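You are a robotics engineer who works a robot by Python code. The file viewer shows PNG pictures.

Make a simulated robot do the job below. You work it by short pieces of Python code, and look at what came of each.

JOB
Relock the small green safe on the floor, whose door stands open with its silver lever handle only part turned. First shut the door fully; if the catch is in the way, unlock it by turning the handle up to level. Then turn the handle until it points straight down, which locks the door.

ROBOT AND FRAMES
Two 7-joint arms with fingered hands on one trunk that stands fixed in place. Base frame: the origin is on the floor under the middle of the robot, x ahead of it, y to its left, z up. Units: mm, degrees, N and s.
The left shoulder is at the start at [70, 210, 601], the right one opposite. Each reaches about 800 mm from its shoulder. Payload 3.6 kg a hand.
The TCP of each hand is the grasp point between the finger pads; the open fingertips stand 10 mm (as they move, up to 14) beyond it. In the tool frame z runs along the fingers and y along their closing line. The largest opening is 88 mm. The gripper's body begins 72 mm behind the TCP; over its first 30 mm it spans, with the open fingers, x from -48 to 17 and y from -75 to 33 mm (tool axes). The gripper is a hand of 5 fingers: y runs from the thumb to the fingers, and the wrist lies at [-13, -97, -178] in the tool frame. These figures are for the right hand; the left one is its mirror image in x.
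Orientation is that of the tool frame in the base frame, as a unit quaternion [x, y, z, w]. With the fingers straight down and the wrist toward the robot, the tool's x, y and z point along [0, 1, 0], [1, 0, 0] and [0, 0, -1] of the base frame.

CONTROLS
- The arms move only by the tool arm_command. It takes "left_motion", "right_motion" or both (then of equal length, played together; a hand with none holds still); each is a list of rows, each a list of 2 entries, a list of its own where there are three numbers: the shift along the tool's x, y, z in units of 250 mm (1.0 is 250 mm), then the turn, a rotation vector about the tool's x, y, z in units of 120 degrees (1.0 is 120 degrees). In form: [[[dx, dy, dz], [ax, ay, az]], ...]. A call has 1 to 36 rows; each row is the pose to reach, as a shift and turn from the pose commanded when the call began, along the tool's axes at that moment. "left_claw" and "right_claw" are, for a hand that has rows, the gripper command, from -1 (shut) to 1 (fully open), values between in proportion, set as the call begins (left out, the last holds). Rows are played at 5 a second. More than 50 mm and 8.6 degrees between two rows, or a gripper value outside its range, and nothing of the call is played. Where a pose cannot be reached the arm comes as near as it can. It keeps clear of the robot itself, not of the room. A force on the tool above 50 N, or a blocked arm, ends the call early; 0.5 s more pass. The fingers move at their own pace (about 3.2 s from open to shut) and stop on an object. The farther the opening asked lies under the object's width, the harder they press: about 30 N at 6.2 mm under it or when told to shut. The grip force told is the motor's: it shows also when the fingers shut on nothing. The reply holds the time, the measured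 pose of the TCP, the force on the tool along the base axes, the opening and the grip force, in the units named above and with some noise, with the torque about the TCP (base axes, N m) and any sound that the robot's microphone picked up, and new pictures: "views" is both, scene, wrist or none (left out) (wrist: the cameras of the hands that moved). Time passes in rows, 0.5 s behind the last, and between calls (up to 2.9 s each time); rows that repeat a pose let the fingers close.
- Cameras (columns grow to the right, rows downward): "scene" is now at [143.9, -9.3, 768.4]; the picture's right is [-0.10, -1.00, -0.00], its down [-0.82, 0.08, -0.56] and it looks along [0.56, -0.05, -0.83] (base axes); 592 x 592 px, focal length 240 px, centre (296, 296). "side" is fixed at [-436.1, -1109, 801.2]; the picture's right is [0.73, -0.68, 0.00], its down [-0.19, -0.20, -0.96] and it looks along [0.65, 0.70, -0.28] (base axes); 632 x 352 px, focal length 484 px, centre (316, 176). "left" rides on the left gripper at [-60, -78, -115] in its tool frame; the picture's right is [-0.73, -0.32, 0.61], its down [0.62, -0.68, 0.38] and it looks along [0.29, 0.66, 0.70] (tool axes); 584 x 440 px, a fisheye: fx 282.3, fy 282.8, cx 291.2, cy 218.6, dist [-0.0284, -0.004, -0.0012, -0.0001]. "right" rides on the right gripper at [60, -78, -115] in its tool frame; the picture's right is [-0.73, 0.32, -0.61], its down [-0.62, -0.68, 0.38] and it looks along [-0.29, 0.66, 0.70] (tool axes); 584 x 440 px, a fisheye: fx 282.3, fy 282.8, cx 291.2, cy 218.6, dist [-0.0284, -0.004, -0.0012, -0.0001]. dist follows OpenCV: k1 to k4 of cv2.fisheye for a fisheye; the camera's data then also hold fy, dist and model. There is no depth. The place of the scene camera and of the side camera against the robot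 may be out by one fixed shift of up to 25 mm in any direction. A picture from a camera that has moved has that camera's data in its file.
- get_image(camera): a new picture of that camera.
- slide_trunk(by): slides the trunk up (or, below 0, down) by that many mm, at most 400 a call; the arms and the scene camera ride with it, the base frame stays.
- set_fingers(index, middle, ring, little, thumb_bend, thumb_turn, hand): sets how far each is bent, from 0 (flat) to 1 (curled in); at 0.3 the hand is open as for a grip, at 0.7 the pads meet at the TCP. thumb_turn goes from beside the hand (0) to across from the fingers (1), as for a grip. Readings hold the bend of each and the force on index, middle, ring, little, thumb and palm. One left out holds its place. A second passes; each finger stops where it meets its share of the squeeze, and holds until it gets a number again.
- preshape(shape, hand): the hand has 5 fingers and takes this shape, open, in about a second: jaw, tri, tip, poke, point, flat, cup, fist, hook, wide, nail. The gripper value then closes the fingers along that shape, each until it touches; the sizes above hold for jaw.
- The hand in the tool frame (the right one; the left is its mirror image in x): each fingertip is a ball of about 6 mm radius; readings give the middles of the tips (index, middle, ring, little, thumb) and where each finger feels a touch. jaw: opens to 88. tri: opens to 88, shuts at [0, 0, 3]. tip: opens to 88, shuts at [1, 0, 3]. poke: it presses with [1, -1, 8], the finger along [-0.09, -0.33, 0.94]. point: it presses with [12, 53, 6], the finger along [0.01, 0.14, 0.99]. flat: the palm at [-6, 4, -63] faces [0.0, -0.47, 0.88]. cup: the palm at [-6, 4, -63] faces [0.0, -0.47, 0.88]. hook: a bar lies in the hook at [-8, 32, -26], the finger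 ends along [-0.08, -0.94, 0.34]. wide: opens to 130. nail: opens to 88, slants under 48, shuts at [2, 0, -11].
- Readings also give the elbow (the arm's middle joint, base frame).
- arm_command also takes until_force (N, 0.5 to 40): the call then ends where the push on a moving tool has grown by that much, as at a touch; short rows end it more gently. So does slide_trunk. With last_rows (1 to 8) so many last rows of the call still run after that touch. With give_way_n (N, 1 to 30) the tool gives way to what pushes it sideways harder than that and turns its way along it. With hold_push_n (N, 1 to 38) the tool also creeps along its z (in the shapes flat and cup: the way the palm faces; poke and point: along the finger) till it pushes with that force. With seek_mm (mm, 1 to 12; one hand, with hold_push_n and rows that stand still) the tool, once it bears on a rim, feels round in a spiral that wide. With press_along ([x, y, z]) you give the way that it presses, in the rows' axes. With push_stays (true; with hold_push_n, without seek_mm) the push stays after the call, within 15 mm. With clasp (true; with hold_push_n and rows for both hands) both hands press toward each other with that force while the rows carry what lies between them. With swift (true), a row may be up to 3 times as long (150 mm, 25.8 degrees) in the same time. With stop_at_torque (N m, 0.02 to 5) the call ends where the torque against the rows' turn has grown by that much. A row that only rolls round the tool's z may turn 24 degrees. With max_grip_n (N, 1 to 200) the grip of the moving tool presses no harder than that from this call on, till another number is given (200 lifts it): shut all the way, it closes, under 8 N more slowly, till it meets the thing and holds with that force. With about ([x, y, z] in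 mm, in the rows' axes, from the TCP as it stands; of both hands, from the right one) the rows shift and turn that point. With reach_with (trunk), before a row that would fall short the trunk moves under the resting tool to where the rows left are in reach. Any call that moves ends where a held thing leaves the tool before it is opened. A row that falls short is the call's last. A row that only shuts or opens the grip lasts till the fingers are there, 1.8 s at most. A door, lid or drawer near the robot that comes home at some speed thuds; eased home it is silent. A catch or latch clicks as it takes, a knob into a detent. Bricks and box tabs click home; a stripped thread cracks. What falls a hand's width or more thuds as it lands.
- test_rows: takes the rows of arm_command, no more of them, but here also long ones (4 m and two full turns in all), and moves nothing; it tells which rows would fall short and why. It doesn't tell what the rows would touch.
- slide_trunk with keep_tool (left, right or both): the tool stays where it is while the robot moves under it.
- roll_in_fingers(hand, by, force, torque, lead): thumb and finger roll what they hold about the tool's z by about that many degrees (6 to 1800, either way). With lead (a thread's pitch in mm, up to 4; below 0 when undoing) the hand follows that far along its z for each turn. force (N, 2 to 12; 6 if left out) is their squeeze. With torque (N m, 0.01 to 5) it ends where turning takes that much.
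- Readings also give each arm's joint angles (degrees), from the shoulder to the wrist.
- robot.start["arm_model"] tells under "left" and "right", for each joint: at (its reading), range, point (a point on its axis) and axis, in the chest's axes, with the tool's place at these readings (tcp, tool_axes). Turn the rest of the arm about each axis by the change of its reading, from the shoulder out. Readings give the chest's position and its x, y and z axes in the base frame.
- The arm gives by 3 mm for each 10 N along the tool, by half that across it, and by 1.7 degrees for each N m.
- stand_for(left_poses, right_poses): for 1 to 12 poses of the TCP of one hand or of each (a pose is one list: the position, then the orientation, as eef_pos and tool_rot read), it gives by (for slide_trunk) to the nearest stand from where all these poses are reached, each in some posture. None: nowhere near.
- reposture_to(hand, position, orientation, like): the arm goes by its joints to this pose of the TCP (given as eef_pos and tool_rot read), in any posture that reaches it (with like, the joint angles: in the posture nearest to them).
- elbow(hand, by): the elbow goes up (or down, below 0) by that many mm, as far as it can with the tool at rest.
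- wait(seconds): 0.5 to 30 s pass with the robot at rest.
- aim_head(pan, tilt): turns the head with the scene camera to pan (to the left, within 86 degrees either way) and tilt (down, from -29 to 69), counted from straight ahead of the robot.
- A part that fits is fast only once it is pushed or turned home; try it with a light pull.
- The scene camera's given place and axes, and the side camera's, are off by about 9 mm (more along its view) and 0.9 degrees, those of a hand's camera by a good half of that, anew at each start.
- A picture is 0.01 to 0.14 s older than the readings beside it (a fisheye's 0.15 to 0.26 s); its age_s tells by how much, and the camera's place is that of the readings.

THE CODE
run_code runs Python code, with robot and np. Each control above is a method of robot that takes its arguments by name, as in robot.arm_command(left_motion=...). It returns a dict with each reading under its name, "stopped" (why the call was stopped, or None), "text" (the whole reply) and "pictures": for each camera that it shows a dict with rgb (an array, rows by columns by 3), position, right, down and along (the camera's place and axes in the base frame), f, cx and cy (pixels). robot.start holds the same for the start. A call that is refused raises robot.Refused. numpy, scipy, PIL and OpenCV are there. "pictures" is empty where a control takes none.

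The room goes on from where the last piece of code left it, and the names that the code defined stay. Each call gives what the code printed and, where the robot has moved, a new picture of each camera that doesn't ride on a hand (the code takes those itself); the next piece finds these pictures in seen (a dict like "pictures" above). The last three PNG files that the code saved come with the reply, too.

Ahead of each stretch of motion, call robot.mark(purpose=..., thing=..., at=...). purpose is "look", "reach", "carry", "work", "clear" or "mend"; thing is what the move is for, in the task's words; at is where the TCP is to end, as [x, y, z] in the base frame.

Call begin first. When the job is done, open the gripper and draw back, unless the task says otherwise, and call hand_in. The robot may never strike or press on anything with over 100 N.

Request:
begin()

```text
The code runs in /workdir/runs/start0.
time_s: 0.0
left_eef_pos: [540.2, 173.0, 498.3]
left_tool_rot: [0.707, 0.707, -0.001, 0.0]
left_wrist_force: [-0.8, -0.3, 0.1]
left_torque: [-0.01, -0.02, 0.01]
left_finger_gap: 87.5
left_finger_force: 0.1
left_shape: jaw
left_bend: [0.3, 0.3, 0.3, 0.3, 0.3, 0.97]
left_finger forces: [0.0, 0.0, 0.1, 0.0, 0.1, 0.0]
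left_fingertips: [[-5.2, 49.1, 2.2], [9.3, 49.9, 3.1], [23.2, 50.5, 0.5], [36.5, 48.0, -15.7], [0.8, -49.7, 0.7]]
left_joint angles: [111.5, 49.9, -102.2, 112.4, 70.7, -72.1, 66.7]
left_elbow: [279.9, 425.8, 679.0]
right_eef_pos: [454.8, -324.4, 433.2]
right_tool_rot: [0.707, 0.707, -0.001, 0.0]
right_wrist_force: [-0.3, 0.0, 1.0]
right_torque: [0.01, -0.01, 0.02]
right_finger_gap: 87.5
right_finger_force: 0.1
right_shape: jaw
right_bend: [0.3, 0.3, 0.3, 0.3, 0.3, 0.97]
right_finger forces: [0.0, 0.0, 0.1, 0.1, 0.0, 0.1]
right_fingertips: [[4.5, 49.2, 1.8], [-9.7, 49.8, 2.7], [-22.7, 50.5, 0.5], [-36.2, 47.8, -16.3], [0.5, -50.8, 0.6]]
right_joint angles: [47.1, 83.3, -42.7, 128.4, -116.8, 69.6, -133.6]
right_elbow: [123.9, -514.9, 576.2]
trunk travel left (down, up): [-137.0, 803.0]
chest position: [2.0, -0.7, 600.6]
chest axes: [[1.0, 0.0, -0.0023], [0.0, 1.0, 0.0005], [0.0023, -0.0005, 1.0]]
head pan, tilt: [-5.5, 55.8]
at 0 s; pictures: scene, side
```

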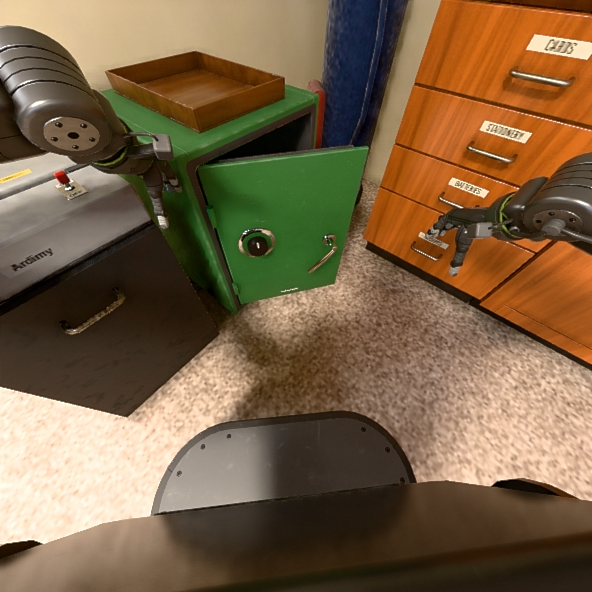

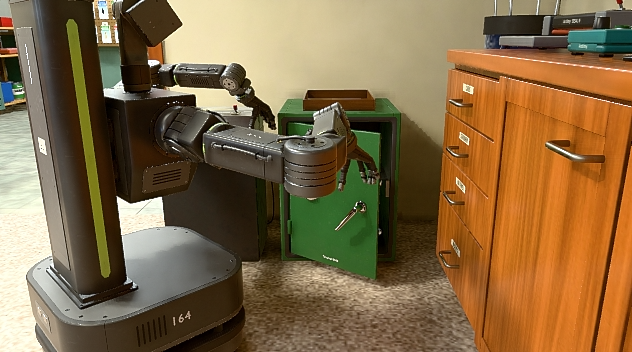

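```python
from PIL import Image
import cv2, json
print(robot.start.keys())
P={}
for c in ['scene','side','left','right']:
    r=robot.get_image(camera=c)
    P[c]=r['pictures'][c]
    print(c,{k:v for k,v in P[c].items() if k!='rgb'})
def crop(p,box,s,name):
    im=Image.fromarray(p['rgb']).crop(box)
    im=im.resize((int(im.width*s),int(im.height*s)),Image.LANCZOS); im.save(name)
crop(P['scene'],(170,70,400,330),4,'a.png')
crop(P['side'],(260,80,420,300),5,'b.png')
Image.fromarray(np.hstack([P['left']['rgb'],P['right']['rgb']])).save('c.png')
print(robot.start['arm_model'])
```

```text
dict_keys(['stopped', 'text', 'time_s', 'left_eef_pos', 'left_tool_rot', 'left_wrist_force', 'left_torque', 'left_finger_gap', 'left_finger_force', 'left_shape', 'left_bend', 'left_finger forces', 'left_fingertips', 'left_joint angles', 'left_elbow', 'right_eef_pos', 'right_tool_rot', 'right_wrist_force', 'right_torque', 'right_finger_gap', 'right_finger_force', 'right_shape', 'right_bend', 'right_finger forces', 'right_fingertips', 'right_joint angles', 'right_elbow', 'trunk travel left (down, up)', 'chest position', 'chest axes', 'head pan, tilt', 'pictures', 'arm_model'])
scene {'position': array([143.9,  -9.3, 768.4]), 'right': array([-9.630e-02, -9.954e-01, -3.000e-04]), 'down': array([-0.8244,  0.0799, -0.5604]), 'along': array([ 0.5578, -0.0537, -0.8282]), 'f': 239.9, 'cx': 296.0, 'cy': 296.0, 'age_s': 0.134}
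side {'position': array([ -436.1, -1109. ,   801.2]), 'right': array([ 0.7329, -0.6803,  0.    ]), 'down': array([-0.1899, -0.2046, -0.9602]), 'along': array([ 0.6532,  0.7038, -0.2792]), 'f': 483.6, 'cx': 316.0, 'cy': 176.0, 'age_s': 0.118}
left {'position': array([462. , 113.3, 613. ]), 'right': array([-0.3237, -0.7255, -0.6073]), 'down': array([-0.6812,  0.6242, -0.3827]), 'along': array([ 0.6567,  0.2898, -0.6963]), 'f': 282.3, 'cx': 291.2, 'cy': 218.6, 'fy': 282.8, 'dist': array([-0.0284, -0.004 , -0.0012, -0.0001]), 'model': 'fisheye', 'age_s': 0.219}
right {'position': array([ 376.6, -263.4,  547.7]), 'right': array([ 0.3237, -0.7258,  0.607 ]), 'down': array([-0.6815, -0.6238, -0.3826]), 'along': array([ 0.6564, -0.2898, -0.6966]), 'f': 282.3, 'cx': 291.2, 'cy': 218.6, 'fy': 282.8, 'dist': array([-0.0284, -0.004 , -0.0012, -0.0001]), 'model': 'fisheye', 'age_s': 0.252}
{'left': {'at': [111.51, 49.86, -102.18, 112.39, 70.74, -72.1, 66.7], 'range': [[-66.0, 170.0], [-23.0, 147.0], [-147.0, 147.0], [2.0, 144.0], [-164.0, 164.0], [-81.0, 81.0], [-172.0, 172.0]], 'point': [[68.6, 142.7, 0.2], [68.6, 210.6, 0.2], [123.8, 281.0, 22.0], [274.9, 426.8, 75.3], [344.9, 358.9, 81.0], [441.1, 185.9, 77.7], [474.4, 185.9, 33.9]], 'axis': [[0.0, -1.0, 0.0005], [-0.3687, 0.0005, 0.9295], [-0.5993, -0.7645, -0.2373], [0.2105, 0.1355, -0.9682], [-0.4858, 0.8739, 0.0167], [-0.7314, -0.396, -0.5552], [-0.6047, 0.0003, 0.7964]], 'slides': [False, False, False, False, False, False, False], 'tcp': [538.6, 173.2, -99.7], 'tool_axes': [[-0.0002, 1.0, -0.0005], [1.0, 0.0002, 0.0036], [0.0036, -0.0005, -1.0]]}, 'right': {'at': [47.12, 83.25, -42.74, 128.37, -116.83, 69.64, -133.62], 'range': [[-66.0, 170.0], [-23.0, 147.0], [-147.0, 147.0], [2.0, 144.0], [-164.0, 164.0], [-81.0, 81.0], [-172.0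, 172.0]], 'point': [[68.6, -142.0, 0.4], [68.6, -210.0, 0.4], [76.6, -301.4, -6.9], [124.0, -512.3, -21.5], [211.5, -470.3, -11.3], [355.1, -335.8, 11.2], [388.4, -335.8, -32.6]], 'axis': [[0.0, -1.0, 0.0005], [-0.6787, -0.0004, -0.7344], [0.0863, -0.9931, -0.0792], [-0.0751, -0.0858, 0.9935], [0.7253, 0.679, 0.1134], [-0.5768, 0.6893, -0.4383], [0.6047, -0.0005, -0.7965]], 'slides': [False, False, False, False, False, False, False], 'tcp': [452.7, -323.3, -166.3], 'tool_axes': [[-0.0003, 1.0, -0.0008], [1.0, 0.0003, 0.0036], [0.0036, -0.0008, -1.0]]}}
at 0 s; pictures: a.png, b.png, c.png
```

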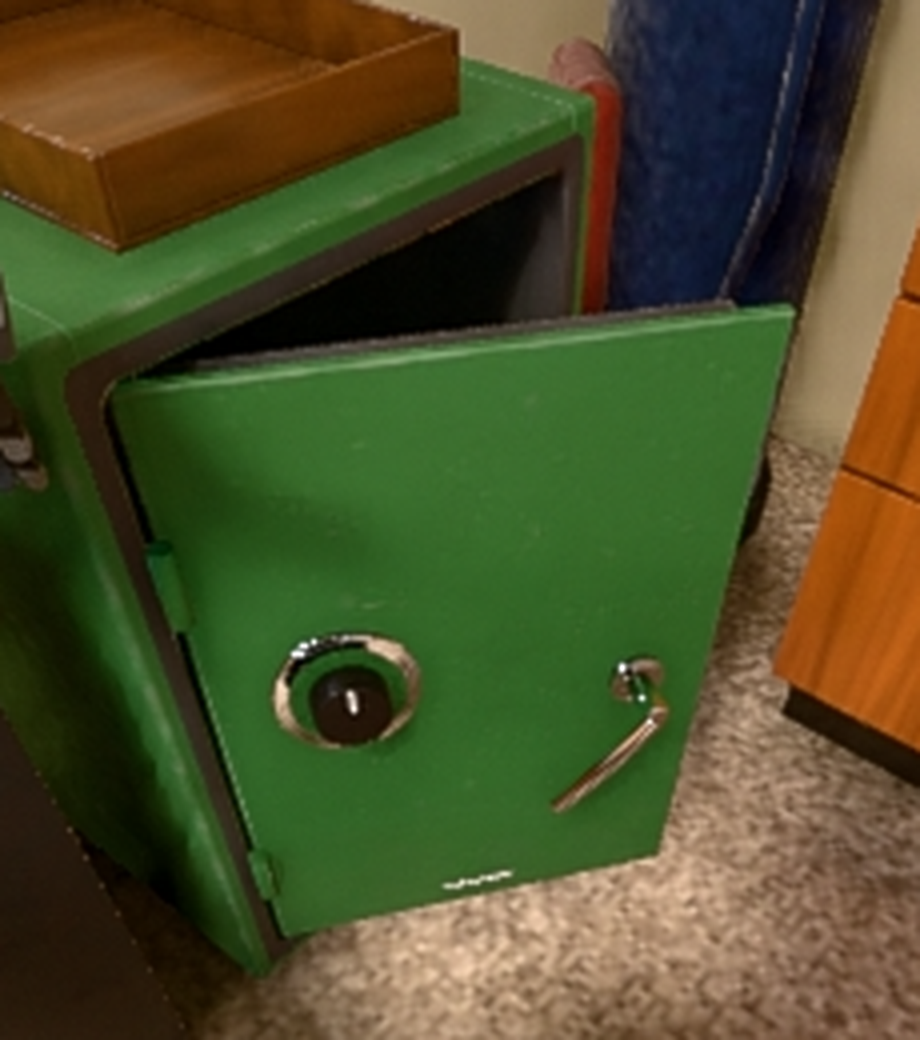

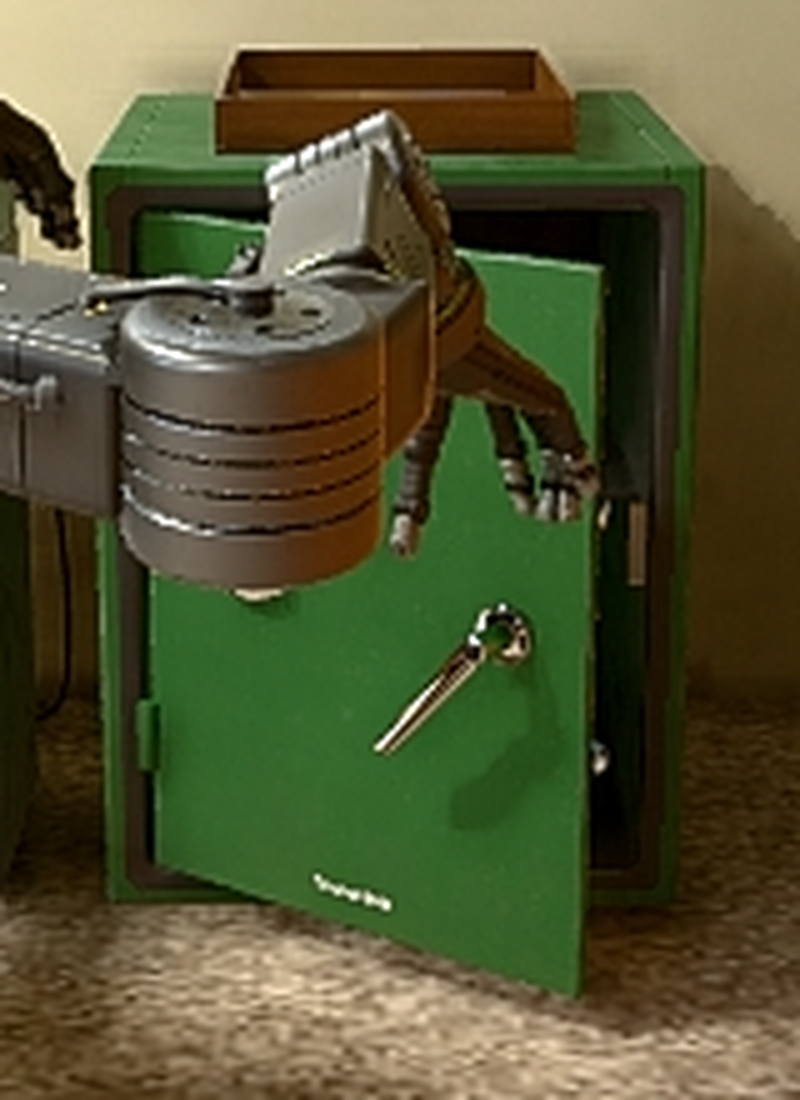

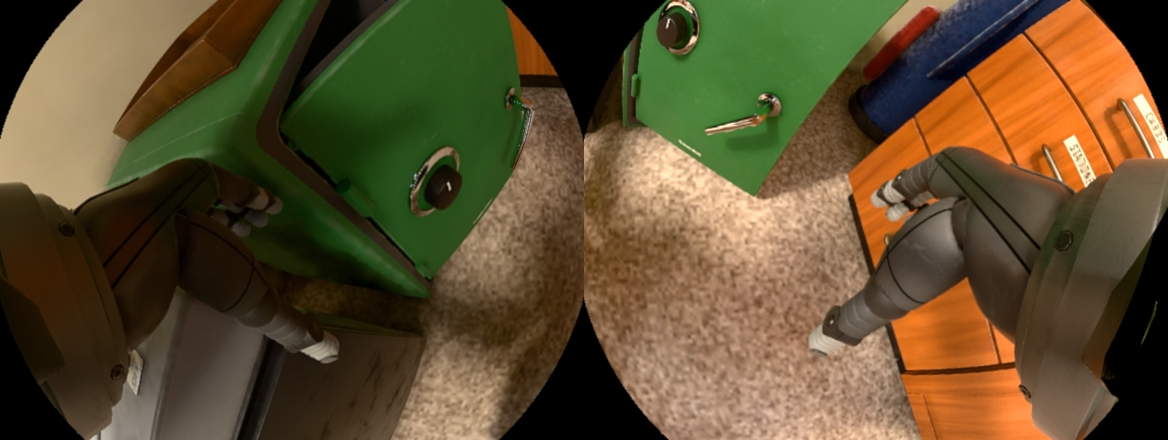

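```python
crop(P['left'],(250,0,560,320),3.5,'a.png')
crop(P['right'],(20,0,260,220),5,'b.png')
crop(P['side'],(320,170,400,250),12,'c.png')
```

```text
at 0 s; pictures: a.png, b.png, c.png
```

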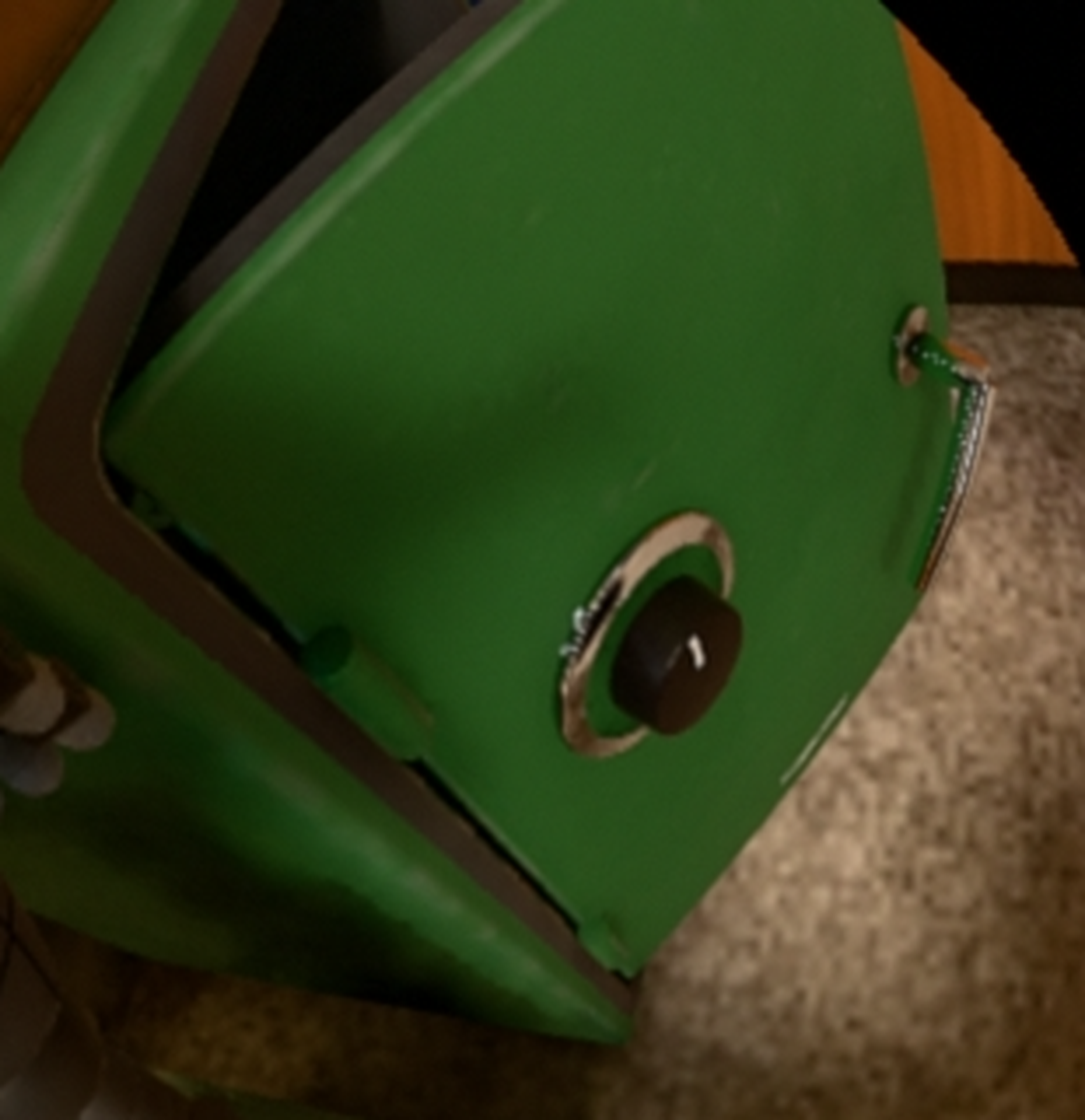

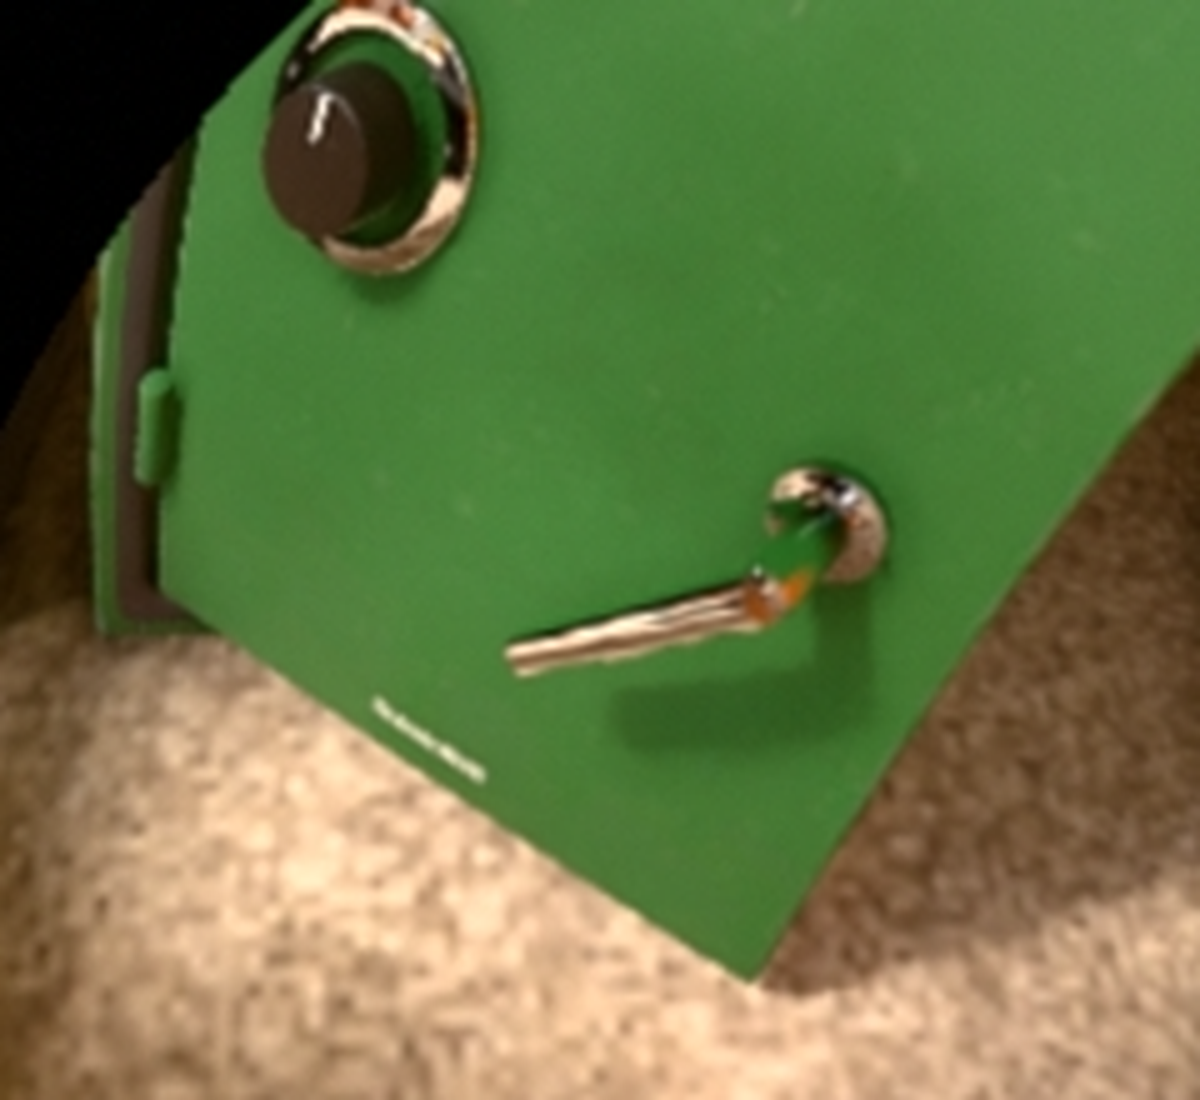

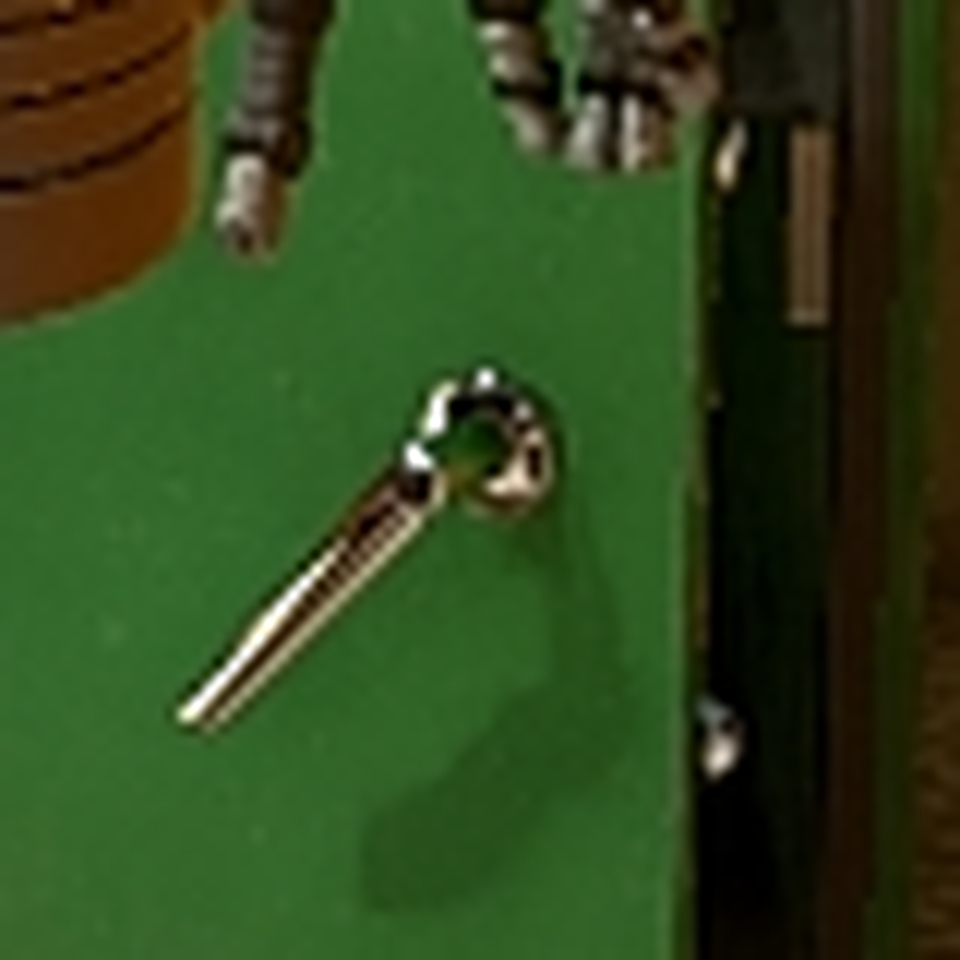

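```python
from scipy.spatial.transform import Rotation as Rot
from scipy.optimize import least_squares
np.set_printoptions(precision=2,suppress=True)
def camR(p):
    M=np.array([p['right'],p['down'],p['along']]).T
    u,s,vt=np.linalg.svd(M); return u@vt
def proj(p,X,d=None):
    R=camR(p); c=np.array(p['position'],float)
    if d is not None:
        c=c+R@d[:3]; R=R@Rot.from_rotvec(np.radians(d[3:])).as_matrix()
    v=R.T@(np.array(X)-c)
    if p.get('model')=='fisheye':
        r=np.hypot(v[0],v[1]); th=np.arctan2(r,v[2]); k=p['dist']
        td=th*(1+k[0]*th**2+k[1]*th**4+k[2]*th**6+k[3]*th**8)
        return np.array([p['cx']+0.5+p['f']*td*v[0]/r,p['cy']+0.5+p['fy']*td*v[1]/r])
    return np.array([p['cx']+p['f']*v[0]/v[2],p['cy']+p['f']*v[1]/v[2]])
def cv(o,s,d): return {k:(o[0]+v[0]/s,o[1]+v[1]/s) for k,v in d.items()}
obs={}
obs['scene']=cv((170,70),4,dict(dtf=(793,311),dth=(112,390),dbf=(659,853),dbh=(287,937),ros=(637,680),elb=(657,713),tip=(556,808),dial=(352,700),sbl=(262,976),str=(594,98),uh=(158,548),lh=(257,853)))
obs['side']=cv((260,80),5,dict(dtf=(603,266),dth=(138,212),dbf=(580,997),dbh=(157,862),sbl=(109,902),str=(706,168),lh=(148,702)))
obs['side'].update(cv((320,170),12,dict(ros=(490,445),elb=(418,478),tip=(195,722))))
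obs['left']=cv((250,0),3.5,dict(dth=(105,445),dbh=(634,975),ros=(912,345),elb=(978,378),tip=(922,590),dial=(696,651),sbl=(630,1040),uh=(327,650),lh=(595,922)))
obs['right']=cv((20,0),5,dict(dbf=(755,983),dbh=(161,590),ros=(826,525),elb=(765,600),tip=(511,661),dial=(320,117),sbl=(101,635),lh=(156,378)))
names=list(obs['scene'].keys()); cams=list(obs)
sig={'scene':[9,9,12,.6,.6,.6],'side':[9,9,12,.6,.6,.6],'left':[3,3,4,.35,.35,.35],'right':[3,3,4,.35,.35,.35]}
def res(x):
    X=dict(zip(names,x[:3*len(names)].reshape(-1,3))); D=dict(zip(cams,x[3*len(names):].reshape(-1,6)))
    r=[]
    for c in cams:
        for k,uv in obs[c].items(): r+=list((proj(P[c],X[k],D[c])-uv)/0.7)
        r+=list(D[c]/sig[c])
    r+=[X['sbl'][2]/2]
    r+=list((X['dtf']-X['dbf'])[:2]/1)+list((X['dth']-X['dbh'])[:2]/1)+list((X['uh']-X['lh'])[:2]/1)
    r+=[X['dtf'][2]-X['dth'][2],X['dbf'][2]-X['dbh'][2],X['ros'][2]-X['elb'][2]]
    return np.array(r)
x0=np.r_[np.tile([600,0,250],len(names)),np.zeros(24)].astype(float)
s=least_squares(res,x0)
X=dict(zip(names,s.x[:3*len(names)].reshape(-1,3))); D=dict(zip(cams,s.x[3*len(names):].reshape(-1,6)))
for k in X: print(k,X[k],[ (c,(proj(P[c],X[k],D[c])-obs[c][k]).round(1)) for c in cams if k in obs[c]])
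print(D, s.cost)
```

```text
dtf [ 688.93 -212.88  514.36] [('scene', array([ 0.1, -0.7])), ('side', array([-0.4,  0.4]))]
dth [624.93 134.15 514.84] [('scene', array([-0.4,  0.4])), ('side', array([ 0.6, -0.2])), ('left', array([0.1, 0. ]))]
dbf [ 689.03 -212.83   31.34] [('scene', array([-0.2,  0.2])), ('side', array([-0.1, -0.1])), ('right', array([0.2, 0.2]))]
dbh [624.8  134.18  31.3 ] [('scene', array([-0.1, -0.4])), ('side', array([-0.2,  0.3])), ('left', array([-0. , -0.4])), ('right', array([-0.3,  0. ]))]
ros [ 671.55 -157.37  271.81] [('scene', array([-0.1, -0.2])), ('side', array([-0., -0.])), ('left', array([-0.,  0.])), ('right', array([-0. ,  0.2]))]
elb [ 635.35 -164.75  271.74] [('scene', array([-0.4,  0.3])), ('side', array([0.1, 0.6])), ('left', array([ 0.4, -0.2])), ('right', array([ 0.2, -0.4]))]
tip [621.57 -96.47 189.79] [('scene', array([-0.3,  0.3])), ('side', array([-0.2, -0.1])), ('left', array([0.1, 0.1])), ('right', array([ 0.4, -0.1]))]
dial [613.2   43.11 322.1 ] [('scene', array([-0.1, -0.2])), ('left', array([-0.1, -0.3])), ('right', array([-0.5,  0.3]))]
sbl [600.92 159.95  -0.22] [('scene', array([0.2, 0.6])), ('side', array([ 0.2, -0.1])), ('left', array([-0.2, -0.4])), ('right', array([-0.4, -0.2]))]
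str [ 898.93 -132.64  543.42] [('scene', array([-0. ,  0.2])), ('side', array([ 0.1, -0.4]))]
uh [619.6  133.14 433.83] [('scene', array([ 0.5, -0.2])), ('left', array([ 0., -0.]))]
lh [619.73 132.59 161.26] [('scene', array([ 0.7, -0.3])), ('side', array([ 0.1, -0.3])), ('left', array([-0.4,  1.1])), ('right', array([0.4, 0. ]))]
{'scene': array([-3.52, -4.98, 15.02, -0.15,  0.51, -0.88]), 'side': array([2.87, 4.17, 4.36, 0.05, 0.75, 0.65]), 'left': array([-0.35,  1.87, -2.25,  0.03, -0.11,  0.29]), 'right': array([ 1.77, -0.1 ,  0.03,  0.1 ,  0.15, -0.17])} 13.421661036688501
at 0 s; pictures: none, as the robot has not moved
```

```python
def ray(p,uv,d=None):
    R=camR(p); c=np.array(p['position'],float)
    if d is not None:
        c=c+R@d[:3]; R=R@Rot.from_rotvec(np.radians(d[3:])).as_matrix()
    if p.get('model')=='fisheye':
        a=np.array([(uv[0]-0.5-p['cx'])/p['f'],(uv[1]-0.5-p['cy'])/p['fy']]); td=np.linalg.norm(a); th=td;k=p['dist']
        for _ in range(20): th=td/(1+k[0]*th**2+k[1]*th**4+k[2]*th**6+k[3]*th**8)
        v=np.r_[a/td*np.sin(th),np.cos(th)]
    else:
        v=np.array([(uv[0]-p['cx'])/p['f'],(uv[1]-p['cy'])/p['f'],1]); v/=np.linalg.norm(v)
    return c,R@v
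def onz(c,uv,z):
    o,v=ray(P[c],uv,D[c]); return o+v*(z-o[2])/v[2]
tl=onz('side',(260+92/5,80+167/5),543.4); br=onz('side',(260+678/5,80+900/5),0); bl=onz('side',obs['side']['sbl'],0); tr=onz('side',obs['side']['str'],543.4)
ang=lambda v: np.degrees(np.arctan2(v[1],v[0]))
print(tl,tr,bl,br,ang(tr-tl),ang(br-bl),ang(X['str']-X['sbl']),ang(X['dtf']-X['dth']))
c1=onz('scene',(366,249),0); c2=onz('scene',(590,368),0); print('cab',c1,c2,ang(c1-c2))
print('grey',onz('scene',(219,333),0),onz('scene',(128,417),0))
H=np.array([619.7,132.8,0.]); A0=-79.55; AC=-44.5
def dax(a):
    u=np.array([np.cos(np.radians(a)),np.sin(np.radians(a)),0]); n=np.array([-u[1],u[0],0]); return u,n  # n inward
u,n=dax(A0)
for k in X: print(k,(X[k]-H)@u,(X[k]-H)@n,X[k][2])
u,n=dax(AC)
for k in ['sbl','str']: print(k,(X[k]-H)@u,(X[k]-H)@n)
print((c1-H)@u,(c2-H)@u)
Z=np.array([0,0,1.])
G=dict(pu=295.3,pn=-39.2,pz=271.8,r=66.,tilt=20.,deep=3.)
def pivot(a):
    u,n=dax(a); return H+u*G['pu']+n*G['pn']+Z*G['pz']
def gpose(a,th,back=0):
    u,n=dax(a); t=np.radians(th)
    l=-u*np.cos(t)-Z*np.sin(t)      # lever direction
    y0=np.cross(n,l)
    ti=np.radians(G['tilt'])
    z=n*np.cos(ti)-y0*np.sin(ti); y=np.cross(z,l)
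    R=np.array([l,y,z]).T
    return pivot(a)+l*G['r']+z*(G['deep']-back),R
def rows_from(cur,poses):
    p0,R0=cur
    return [[list(map(float,R0.T@(p-p0)/250)),list(map(float,np.degrees(Rot.from_matrix(R0.T@R).as_rotvec())/120))] for p,R in poses]
cur=(np.array(robot.start['right_eef_pos']),Rot.from_quat(robot.start['right_tool_rot']).as_matrix())
for tilt in [0,15,25,35]:
    G['tilt']=tilt
    poses=[gpose(A0,50,70),gpose(A0,50),gpose(A0,25),gpose(A0,0),gpose(-62,0),gpose(AC,0),gpose(AC,30),gpose(AC,60),gpose(AC,92),gpose(AC,92,80)]
    r=robot.test_rows(right_motion=rows_from(cur,poses)); print(tilt,r['text'])
```

```text
[609.08 165.77 543.4 ] [ 891.33 -137.82  543.4 ] [599.82 159.51   0.  ] [ 900.99 -133.11    0.  ] -47.0859671910415 -44.17564639822203 -44.47343751324355 -79.55101776375234
cab [ 889.41 -394.67    0.  ] [ 310.41 -987.27    0.  ] 45.665362397624634
grey [532.28 213.28   0.  ] [291.74 444.55   0.  ]
dtf 352.50480025936287 5.386413392205327 514.3573877407297
dth -0.37992697823820454 5.392681799533478 514.8396929850838
dbf 352.4762378252391 5.49010383408975 31.341396445297896
dbh -0.4300243322295398 5.264825545473639 31.297432918262736
ros 294.7600417466443 -1.6404630315601083 271.81493658266334
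elb 295.4572190088859 -38.57538918260308 271.74445093832685
tip 225.8082053493053 -39.74783381389168 189.79151271650827
dial 87.02351624804353 -22.65528932312135 322.09587315633786
sbl -30.1032981891209 -13.545924238218209 -0.2183590791992318
str 311.68094245843776 226.45525367176063 543.4215727090502
uh -0.3571711522332527 -0.039007866070096354 433.826969174677
lh 0.20966643884484726 -0.006664973975717296 161.26324359054007
sbl -32.4234041913385 6.1986680807872165
str 385.20920357076307 6.392283762461668
562.0762355488836 564.4674037789382
0 right hand would fall short: row 1, 2, 3, 4, 5, 6, 7, 8, 9, 10 (row 1: joint 5, 7 at its end (1 is at the shoulder); short by 195.0 mm and 67.0 degrees; no clear posture reaches the last pose from here; with reach_with the robot looks for a place from which the rows are in reach)
right fingertips at the last pose, as now bent (base frame): [[717.0, -122.0, 199.0], [716.0, -120.0, 213.0], [714.0, -122.0, 227.0], [704.0, -134.0, 240.0], [786.0, -192.0, 208.0]]
15 right hand would fall short: row 1, 2, 3, 4, 5, 6, 7, 8, 9, 10 (row 1: joint 5 at its end (1 is at the shoulder); short by 209.0 mm and 64.0 degrees; no clear posture reaches the last pose from here; with reach_with the robot looks for a place from which the rows are in reach)
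right fingertips at the last pose, as now bent (base frame): [[715.0, -99.0, 198.0], [715.0, -97.0, 212.0], [712.0, -98.0, 226.0], [699.0, -108.0, 239.0], [764.0, -184.0, 207.0]]
25 right hand would fall short: row 1, 2, 3, 4, 5, 6, 7, 8, 9, 10 (row 1: joint 5 at its end (1 is at the shoulder); short by 209.0 mm and 58.0 degrees; no clear posture reaches the last pose from here; with reach_with the robot looks for a place from which the rows are in reach)
right fingertips at the last pose, as now bent (base frame): [[717.0, -83.0, 198.0], [717.0, -81.0, 212.0], [714.0, -82.0, 226.0], [699.0, -89.0, 239.0], [750.0, -176.0, 206.0]]
35 right hand would fall short: row 1, 2, 3, 4, 5, 6, 7, 8, 9, 10 (row 1: joint 5 at its end (1 is at the shoulder); short by 203.0 mm and 51.0 degrees; the last pose is in reach with the trunk moved by -100.0 mm; with reach_with the robot looks for a place from which the rows are in reach)
right fingertips at the last pose, as now bent (base frame): [[722.0, -68.0, 198.0], [722.0, -67.0, 212.0], [719.0, -67.0, 226.0], [703.0, -72.0, 239.0], [739.0, -166.0, 206.0]]
at 0 s; pictures: scene, side
```

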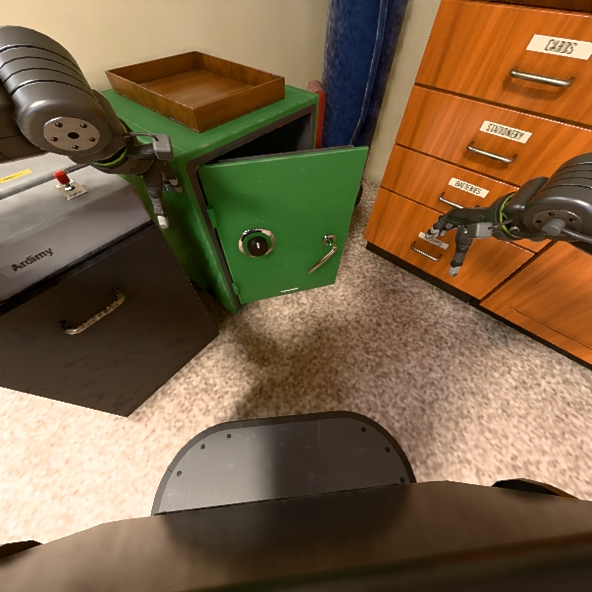

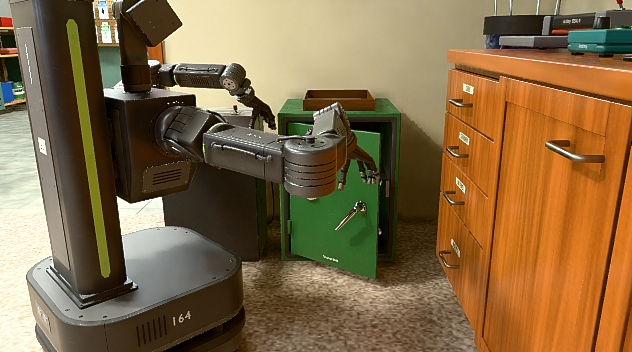

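```python
AM=robot.start['arm_model']
CH=np.array(robot.start['chest position']); CA=np.array(robot.start['chest axes']).T
def rv(a,t):
    K=np.array([[0,-a[2],a[1]],[a[2],0,-a[0]],[-a[1],a[0],0]]); return np.eye(3)+np.sin(t)*K+(1-np.cos(t))*K@K
MM={h:dict(at=np.array(AM[h]['at']),pt=np.array(AM[h]['point']),ax=np.array([np.array(a)/np.linalg.norm(a) for a in AM[h]['axis']]),tcp=np.array(AM[h]['tcp']),TA=np.array(AM[h]['tool_axes']).T,rg=np.array(AM[h]['range'])) for h in AM}
def fk(q,h='right',dz=0):
    m=MM[h]; R=CA.copy(); t=CH+Z*dz; pts=[];axs=[]
    for i in range(7):
        pts.append(R@m['pt'][i]+t); axs.append(R@m['ax'][i])
        Ri=rv(m['ax'][i],np.radians(q[i]-m['at'][i]))
        t=t+R@(m['pt'][i]-Ri@m['pt'][i]); R=R@Ri
    return R@m['tcp']+t,R@m['TA'],np.array(pts),np.array(axs)
def ik(pose,q0,h='right',dz=0,it=60,cen=0.0):
    m=MM[h]; q=np.array(q0,float); lo,hi=m['rg'].T; W=250
    for k in range(it):
        p,R,pts,axs=fk(q,h,dz)
        e=np.r_[pose[0]-p,W*Rot.from_matrix(pose[1]@R.T).as_rotvec()]
        J=np.vstack([np.cross(axs,p-pts).T,W*axs.T])
        Ji=J.T@np.linalg.inv(J@J.T+100*np.eye(6))
        dq=Ji@e
        if cen and k<it-8:
            s=(2*q-lo-hi)/(hi-lo); dq+=(np.eye(7)-np.linalg.pinv(J)@J)@(-cen*s**5)
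        dq=np.degrees(dq); mx=abs(dq).max()
        if mx>12: dq*=12/mx
        q=np.clip(q+dq,lo,hi)
        if mx<0.01: break
    p,R,pts,axs=fk(q,h,dz)
    return q,np.linalg.norm(np.r_[pose[0]-p,W*Rot.from_matrix(pose[1]@R.T).as_rotvec()])
G.update(flip=1,yaw=0)
def gpose(a,th,back=0):
    u,n=dax(a); t=np.radians(th)
    l=-u*np.cos(t)-Z*np.sin(t); x=l*G['flip']
    y0=np.cross(n,x); ti=np.radians(G['tilt'])
    z=n*np.cos(ti)-y0*np.sin(ti); y=np.cross(z,x)
    R=np.array([x,y,z]).T@rv([0,1,0],np.radians(G['yaw']))
    return pivot(a)+l*G['r']+R[:,2]*(G['deep']-back),R
key=[(A0,50),(A0,25),(A0,0),(-62,0),(AC,0),(AC,30),(AC,60),(AC,92)]
rng=np.random.default_rng(0)
import time; t0=time.time()
for flip in [1,-1]:
  for tilt in [0,15,30]:
    for dz in [0,-120]:
        G.update(flip=flip,tilt=tilt); out=[]
        lo,hi=MM['right']['rg'].T
        for q0 in [MM['right']['at'],[47,83,-43,128,63,-70,46],[20,80,-60,110,0,30,0],[20,80,-60,110,-100,30,-100],[20,80,-60,110,100,30,100],[20,80,-60,110,100,-30,-100],[20,80,-60,110,-100,-30,100]]:
            q=q0; qs=[];es=[]
            for a,th in key:
                q,e=ik(gpose(a,th),q,dz=dz,cen=0.15,it=40); qs.append(q); es.append(e)
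                if e>20: break
            qs=np.array(qs); out.append((len(qs),-round(max(es)),np.minimum(qs-lo,hi-qs).min(),qs))
        out.sort(key=lambda o:o[:3],reverse=True)
        for o in out[:2]: print(flip,tilt,dz,o[:2],round(o[2]),o[3][0].round(),o[3][-1].round())
print(time.time()-t0)
```

```text
1 0 0 (4, -33) 11 [ 31.  14. -45.  34.  10.  63. -30.] [ 41.   4. -41.  20.  19.  70.  15.]
1 0 0 (4, -84) 1 [  44.   19.  -93.   34. -121.  -71.  137.] [  48.    7.  -87.   20. -114.  -75.  171.]
1 0 -120 (5, -43) 1 [ 25.  29. -40.  76.  14.  35. -31.] [ 62.  -1. -60.   3.  23.  72.  37.]
1 0 -120 (5, -44) 0 [  16.   -6.   13.   76.  109.  -54. -163.] [  61.   -3.   27.    3.  119.  -73. -141.]
1 15 0 (5, -65) 4 [ 20.  17. -35.  59.  15.  35. -41.] [ 56.   2. -66.   6.  20.  63.  37.]
1 15 0 (4, -53) 0 [  37.   28.  -78.   59. -112.  -49.  116.] [  53.   13. -102.   31.  -99.  -62.  172.]
1 15 -120 (6, -38) 2 [ 16.  22. -28.  89.  14.  11. -39.] [ 65.   3. -79.   4.  21.  68.  21.]
1 15 -120 (6, -39) 2 [ 26.  34. -48.  89.  69.  22. -80.] [ 65.   3. -88.   4.  30.  68.  21.]
1 30 0 (5, -37) 7 [ 11.   6. -18.  72.   7.  13. -48.] [ 60.   4. -85.   9.  28.  50.  44.]
1 30 0 (5, -39) 12 [ 14.  13. -30.  72.  45.  17. -76.] [ 61.   6. -92.  14.  37.  49.  41.]
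1 30 -120 (7, -22) 13 [ 11.  10. -18.  97.  -5. -11. -33.] [ 65.   8. -76.  15.   8.  49.  -2.]
1 30 -120 (7, -22) 13 [ 10.   7. -15.  97.   6. -11. -46.] [ 65.   8. -79.  15.  11.  49.  -3.]
-1 0 0 (7, -31) 7 [  50.   21.  -92.   74.  -16.  -74. -126.] [ 55.   0. -71.  15. -97. -11. -84.]
-1 0 0 (7, -32) 5 [  63.   18. -114.   74.   -3.  -76. -113.] [ 55.   0. -73.  14. -98. -12. -81.]
-1 0 -120 (8, -17) 1 [ 12. -16. -10.  96. -48. -51. 159.] [ 60.  -4. -17.   4.   8.  26.  93.]
-1 0 -120 (8, -25) 0 [  85.   22. -123.   96. -164.   81.   68.] [  62.   -2.  -64.    4. -123.  -28.  -89.]
-1 15 0 (6, -26) 0 [ 10. -23.  15.  73. -31.  -3. 133.] [ 54.  -5.   2.   9.  94. -27.  38.]
-1 15 0 (6, -27) 15 [  43.   25.  -88.   73.  -37.  -61. -119.] [  50.    2.  -36.   22.  -56.   20. -133.]
-1 15 -120 (8, -42) 1 [  8. -15.  -4.  97. -31. -31. 144.] [ 57.  -5.  25.  15. 103. -31. -43.]
-1 15 -120 (8, -232) 0 [  56.   34.  -90.   97.  -21.  -71. -131.] [  57.   -4.   24.   14.  -76.   31. -172.]
-1 30 0 (5, -31) 8 [  51.   25. -107.   66.  -50.  -59.  -93.] [  62.    1. -121.   10. -126.  -42.   48.]
-1 30 0 (5, -31) 7 [  42.   26.  -88.   66.  -61.  -51. -100.] [  62.    1. -120.    9. -126.  -42.   48.]
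-1 30 -120 (7, -31) 13 [ 30.  33. -58.  93. 134.  43.  42.] [ 54.  -1.   3.  22.  99. -39.  12.]
-1 30 -120 (7, -32) 2 [  7.  -7.  -4.  93.   0. -16. 123.] [ 54.  -2.   7.  21.  95. -40.  11.]
5.683497667312622
at 0 s; pictures: none, as the robot has not moved
```

```python
o,v=ray(P['scene'],(152,220),D['scene']); g=onz('scene',(219,333),0); t=((g-o)[:2]@v[:2])/(v[:2]@v[:2]); print('grey top',o+v*t)
print(np.linalg.norm(MM['right']['pt'][3]-MM['right']['pt'][1]),np.linalg.norm(MM['right']['pt'][5]-MM['right']['pt'][3]))
DZ=-132
sh=fk(MM['right']['at'],dz=DZ)[2][1]
for j4 in [2,10,20,30,40,50]:
    q=MM['right']['at'].copy(); q[3]=j4; pts=fk(q)[2]; print(j4,np.linalg.norm(pts[5]-pts[1]))
for flip,r_,tilts,yaws in [(1,62,[25,35,45],[0,10,20,30]),(-1,52,[-20,-10,0,10],[0,-10,-20,-30])]:
  for tilt in tilts:
    for yaw in yaws:
        G.update(flip=flip,tilt=tilt,yaw=yaw,r=r_)
        ds=[]
        for a,th in key:
            p,R=gpose(a,th); ds.append(np.linalg.norm(p+R@[-13,-97,-178]-sh))
        print(flip,tilt,yaw,np.round(ds))
```

```text
grey top [531.41 214.75 473.6 ]
308.11371277500774 292.6239053802679
2 598.8334941624394
10 600.7086923035164
20 598.9402116049371
30 592.6165199317007
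40 581.7858387328159
50 566.5307714629454
1 25 0 [439. 431. 420. 501. 596. 613. 634. 653.]
1 25 10 [433. 431. 427. 518. 620. 630. 639. 646.]
1 25 20 [435. 439. 440. 540. 647. 651. 650. 645.]
1 25 30 [444. 453. 460. 566. 677. 676. 667. 650.]
1 35 0 [426. 415. 405. 488. 585. 591. 607. 630.]
1 35 10 [420. 415. 411. 505. 609. 608. 613. 622.]
1 35 20 [421. 422. 425. 527. 637. 630. 625. 621.]
1 35 30 [430. 437. 444. 554. 666. 656. 642. 627.]
1 45 0 [421. 407. 397. 482. 580. 575. 586. 612.]
1 45 10 [415. 407. 403. 499. 604. 592. 592. 604.]
1 45 20 [415. 413. 416. 521. 631. 615. 604. 603.]
1 45 30 [422. 427. 435. 546. 660. 641. 622. 609.]
-1 -20 0 [468. 445. 434. 512. 599. 565. 568. 609.]
-1 -20 -10 [457. 440. 435. 524. 619. 578. 569. 596.]
-1 -20 -20 [454. 442. 443. 542. 643. 597. 576. 589.]
-1 -20 -30 [457. 451. 458. 565. 671. 621. 589. 590.]
-1 -10 0 [447. 426. 414. 493. 583. 557. 564. 604.]
-1 -10 -10 [436. 420. 415. 506. 604. 571. 565. 591.]
-1 -10 -20 [433. 422. 423. 524. 629. 589. 571. 583.]
-1 -10 -30 [436. 432. 438. 547. 656. 612. 584. 583.]
-1 0 0 [434. 414. 401. 480. 573. 557. 569. 606.]
-1 0 -10 [422. 408. 402. 493. 594. 570. 569. 592.]
-1 0 -20 [418. 410. 410. 512. 619. 588. 575. 585.]
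-1 0 -30 [421. 419. 425. 535. 647. 610. 586. 583.]
-1 10 0 [428. 410. 397. 475. 569. 565. 581. 615.]
-1 10 -10 [416. 404. 397. 488. 590. 578. 581. 602.]
-1 10 -20 [411. 405. 405. 507. 615. 595. 586. 593.]
-1 10 -30 [414. 413. 419. 530. 642. 615. 595. 590.]
at 0 s; pictures: none, as the robot has not moved
```

```python
DZ=-136
def up(ps,d=-DZ): return [(p+Z*d,R) for p,R in ps]
for tilt,yaw in [(0,-10),(-10,-10),(10,-10),(0,0)]:
    G.update(flip=-1,tilt=tilt,yaw=yaw,r=56,deep=3)
    poses=[gpose(A0,50,70),gpose(A0,50),gpose(A0,25),gpose(A0,0),gpose(-62,0),gpose(AC,0),gpose(AC,30),gpose(AC,60),gpose(AC,90),gpose(AC,90,80)]
    r=robot.test_rows(right_motion=rows_from(cur,up(poses))); print(tilt,yaw,r['text'])
    r2=robot.stand_for(right_poses=[list(map(float,np.r_[p,Rot.from_matrix(R).as_quat()])) for p,R in poses]); print(r2['text'])
print({k:v for k,v in r.items() if k!='text'})
```

```text
0 -10 right hand would fall short: row 1, 9, 10 (row 1: joint 5 at its end (1 is at the shoulder); short by 72.0 mm and 44.0 degrees; another posture of the arm reaches the last pose; with reach_with the robot looks for a place from which the rows are in reach)
right fingertips at the last pose, as now bent (base frame): [[786.0, -187.0, 370.0], [786.0, -189.0, 356.0], [782.0, -193.0, 342.0], [768.0, -204.0, 332.0], [714.0, -119.0, 365.0]]
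by: None
-10 -10 right hand would fall short: row 9, 10 (row 9: joint 3, 5 at its end (1 is at the shoulder); short by 17.0 mm and 16.0 degrees; another posture of the arm reaches the last pose; with reach_with the robot looks for a place from which the rows are in reach)
right fingertips at the last pose, as now bent (base frame): [[771.0, -183.0, 370.0], [771.0, -185.0, 356.0], [766.0, -188.0, 342.0], [751.0, -197.0, 332.0], [712.0, -104.0, 365.0]]
by: None
10 -10 right hand would fall short: row 1, 2, 3, 4 (row 1: joint 5 at its end (1 is at the shoulder); short by 70.0 mm and 42.0 degrees; another posture of the arm reaches the last pose; with reach_with the robot looks for a place from which the rows are in reach)
right fingertips at the last pose, as now bent (base frame): [[801.0, -189.0, 370.0], [801.0, -191.0, 356.0], [798.0, -195.0, 342.0], [786.0, -209.0, 332.0], [719.0, -134.0, 365.0]]
by: None
0 0 right hand would fall short: row 1, 2, 3, 4, 8, 9 (row 1: joint 5 at its end (1 is at the shoulder); short by 106.0 mm and 66.0 degrees; another posture of the arm reaches the last pose; with reach_with the robot looks for a place from which the rows are in reach)
right fingertips at the last pose, as now bent (base frame): [[785.0, -189.0, 357.0], [786.0, -189.0, 343.0], [784.0, -191.0, 329.0], [771.0, -201.0, 316.0], [713.0, -120.0, 352.0]]
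by: None
{'stopped': None, 'right hand would fall short': 'row 1, 2, 3, 4, 8, 9 (row 1: joint 5 at its end (1 is at the shoulder); short by 106.0 mm and 66.0 degrees; another posture of the arm reaches the last pose; with reach_with the robot looks for a place from which the rows are in reach)', 'right fingertips at the last pose, as now bent (base frame)': [[785.0, -189.0, 357.0], [786.0, -189.0, 343.0], [784.0, -191.0, 329.0], [771.0, -201.0, 316.0], [713.0, -120.0, 352.0]], 'pictures': {}}
at 0 s; pictures: scene, side
```

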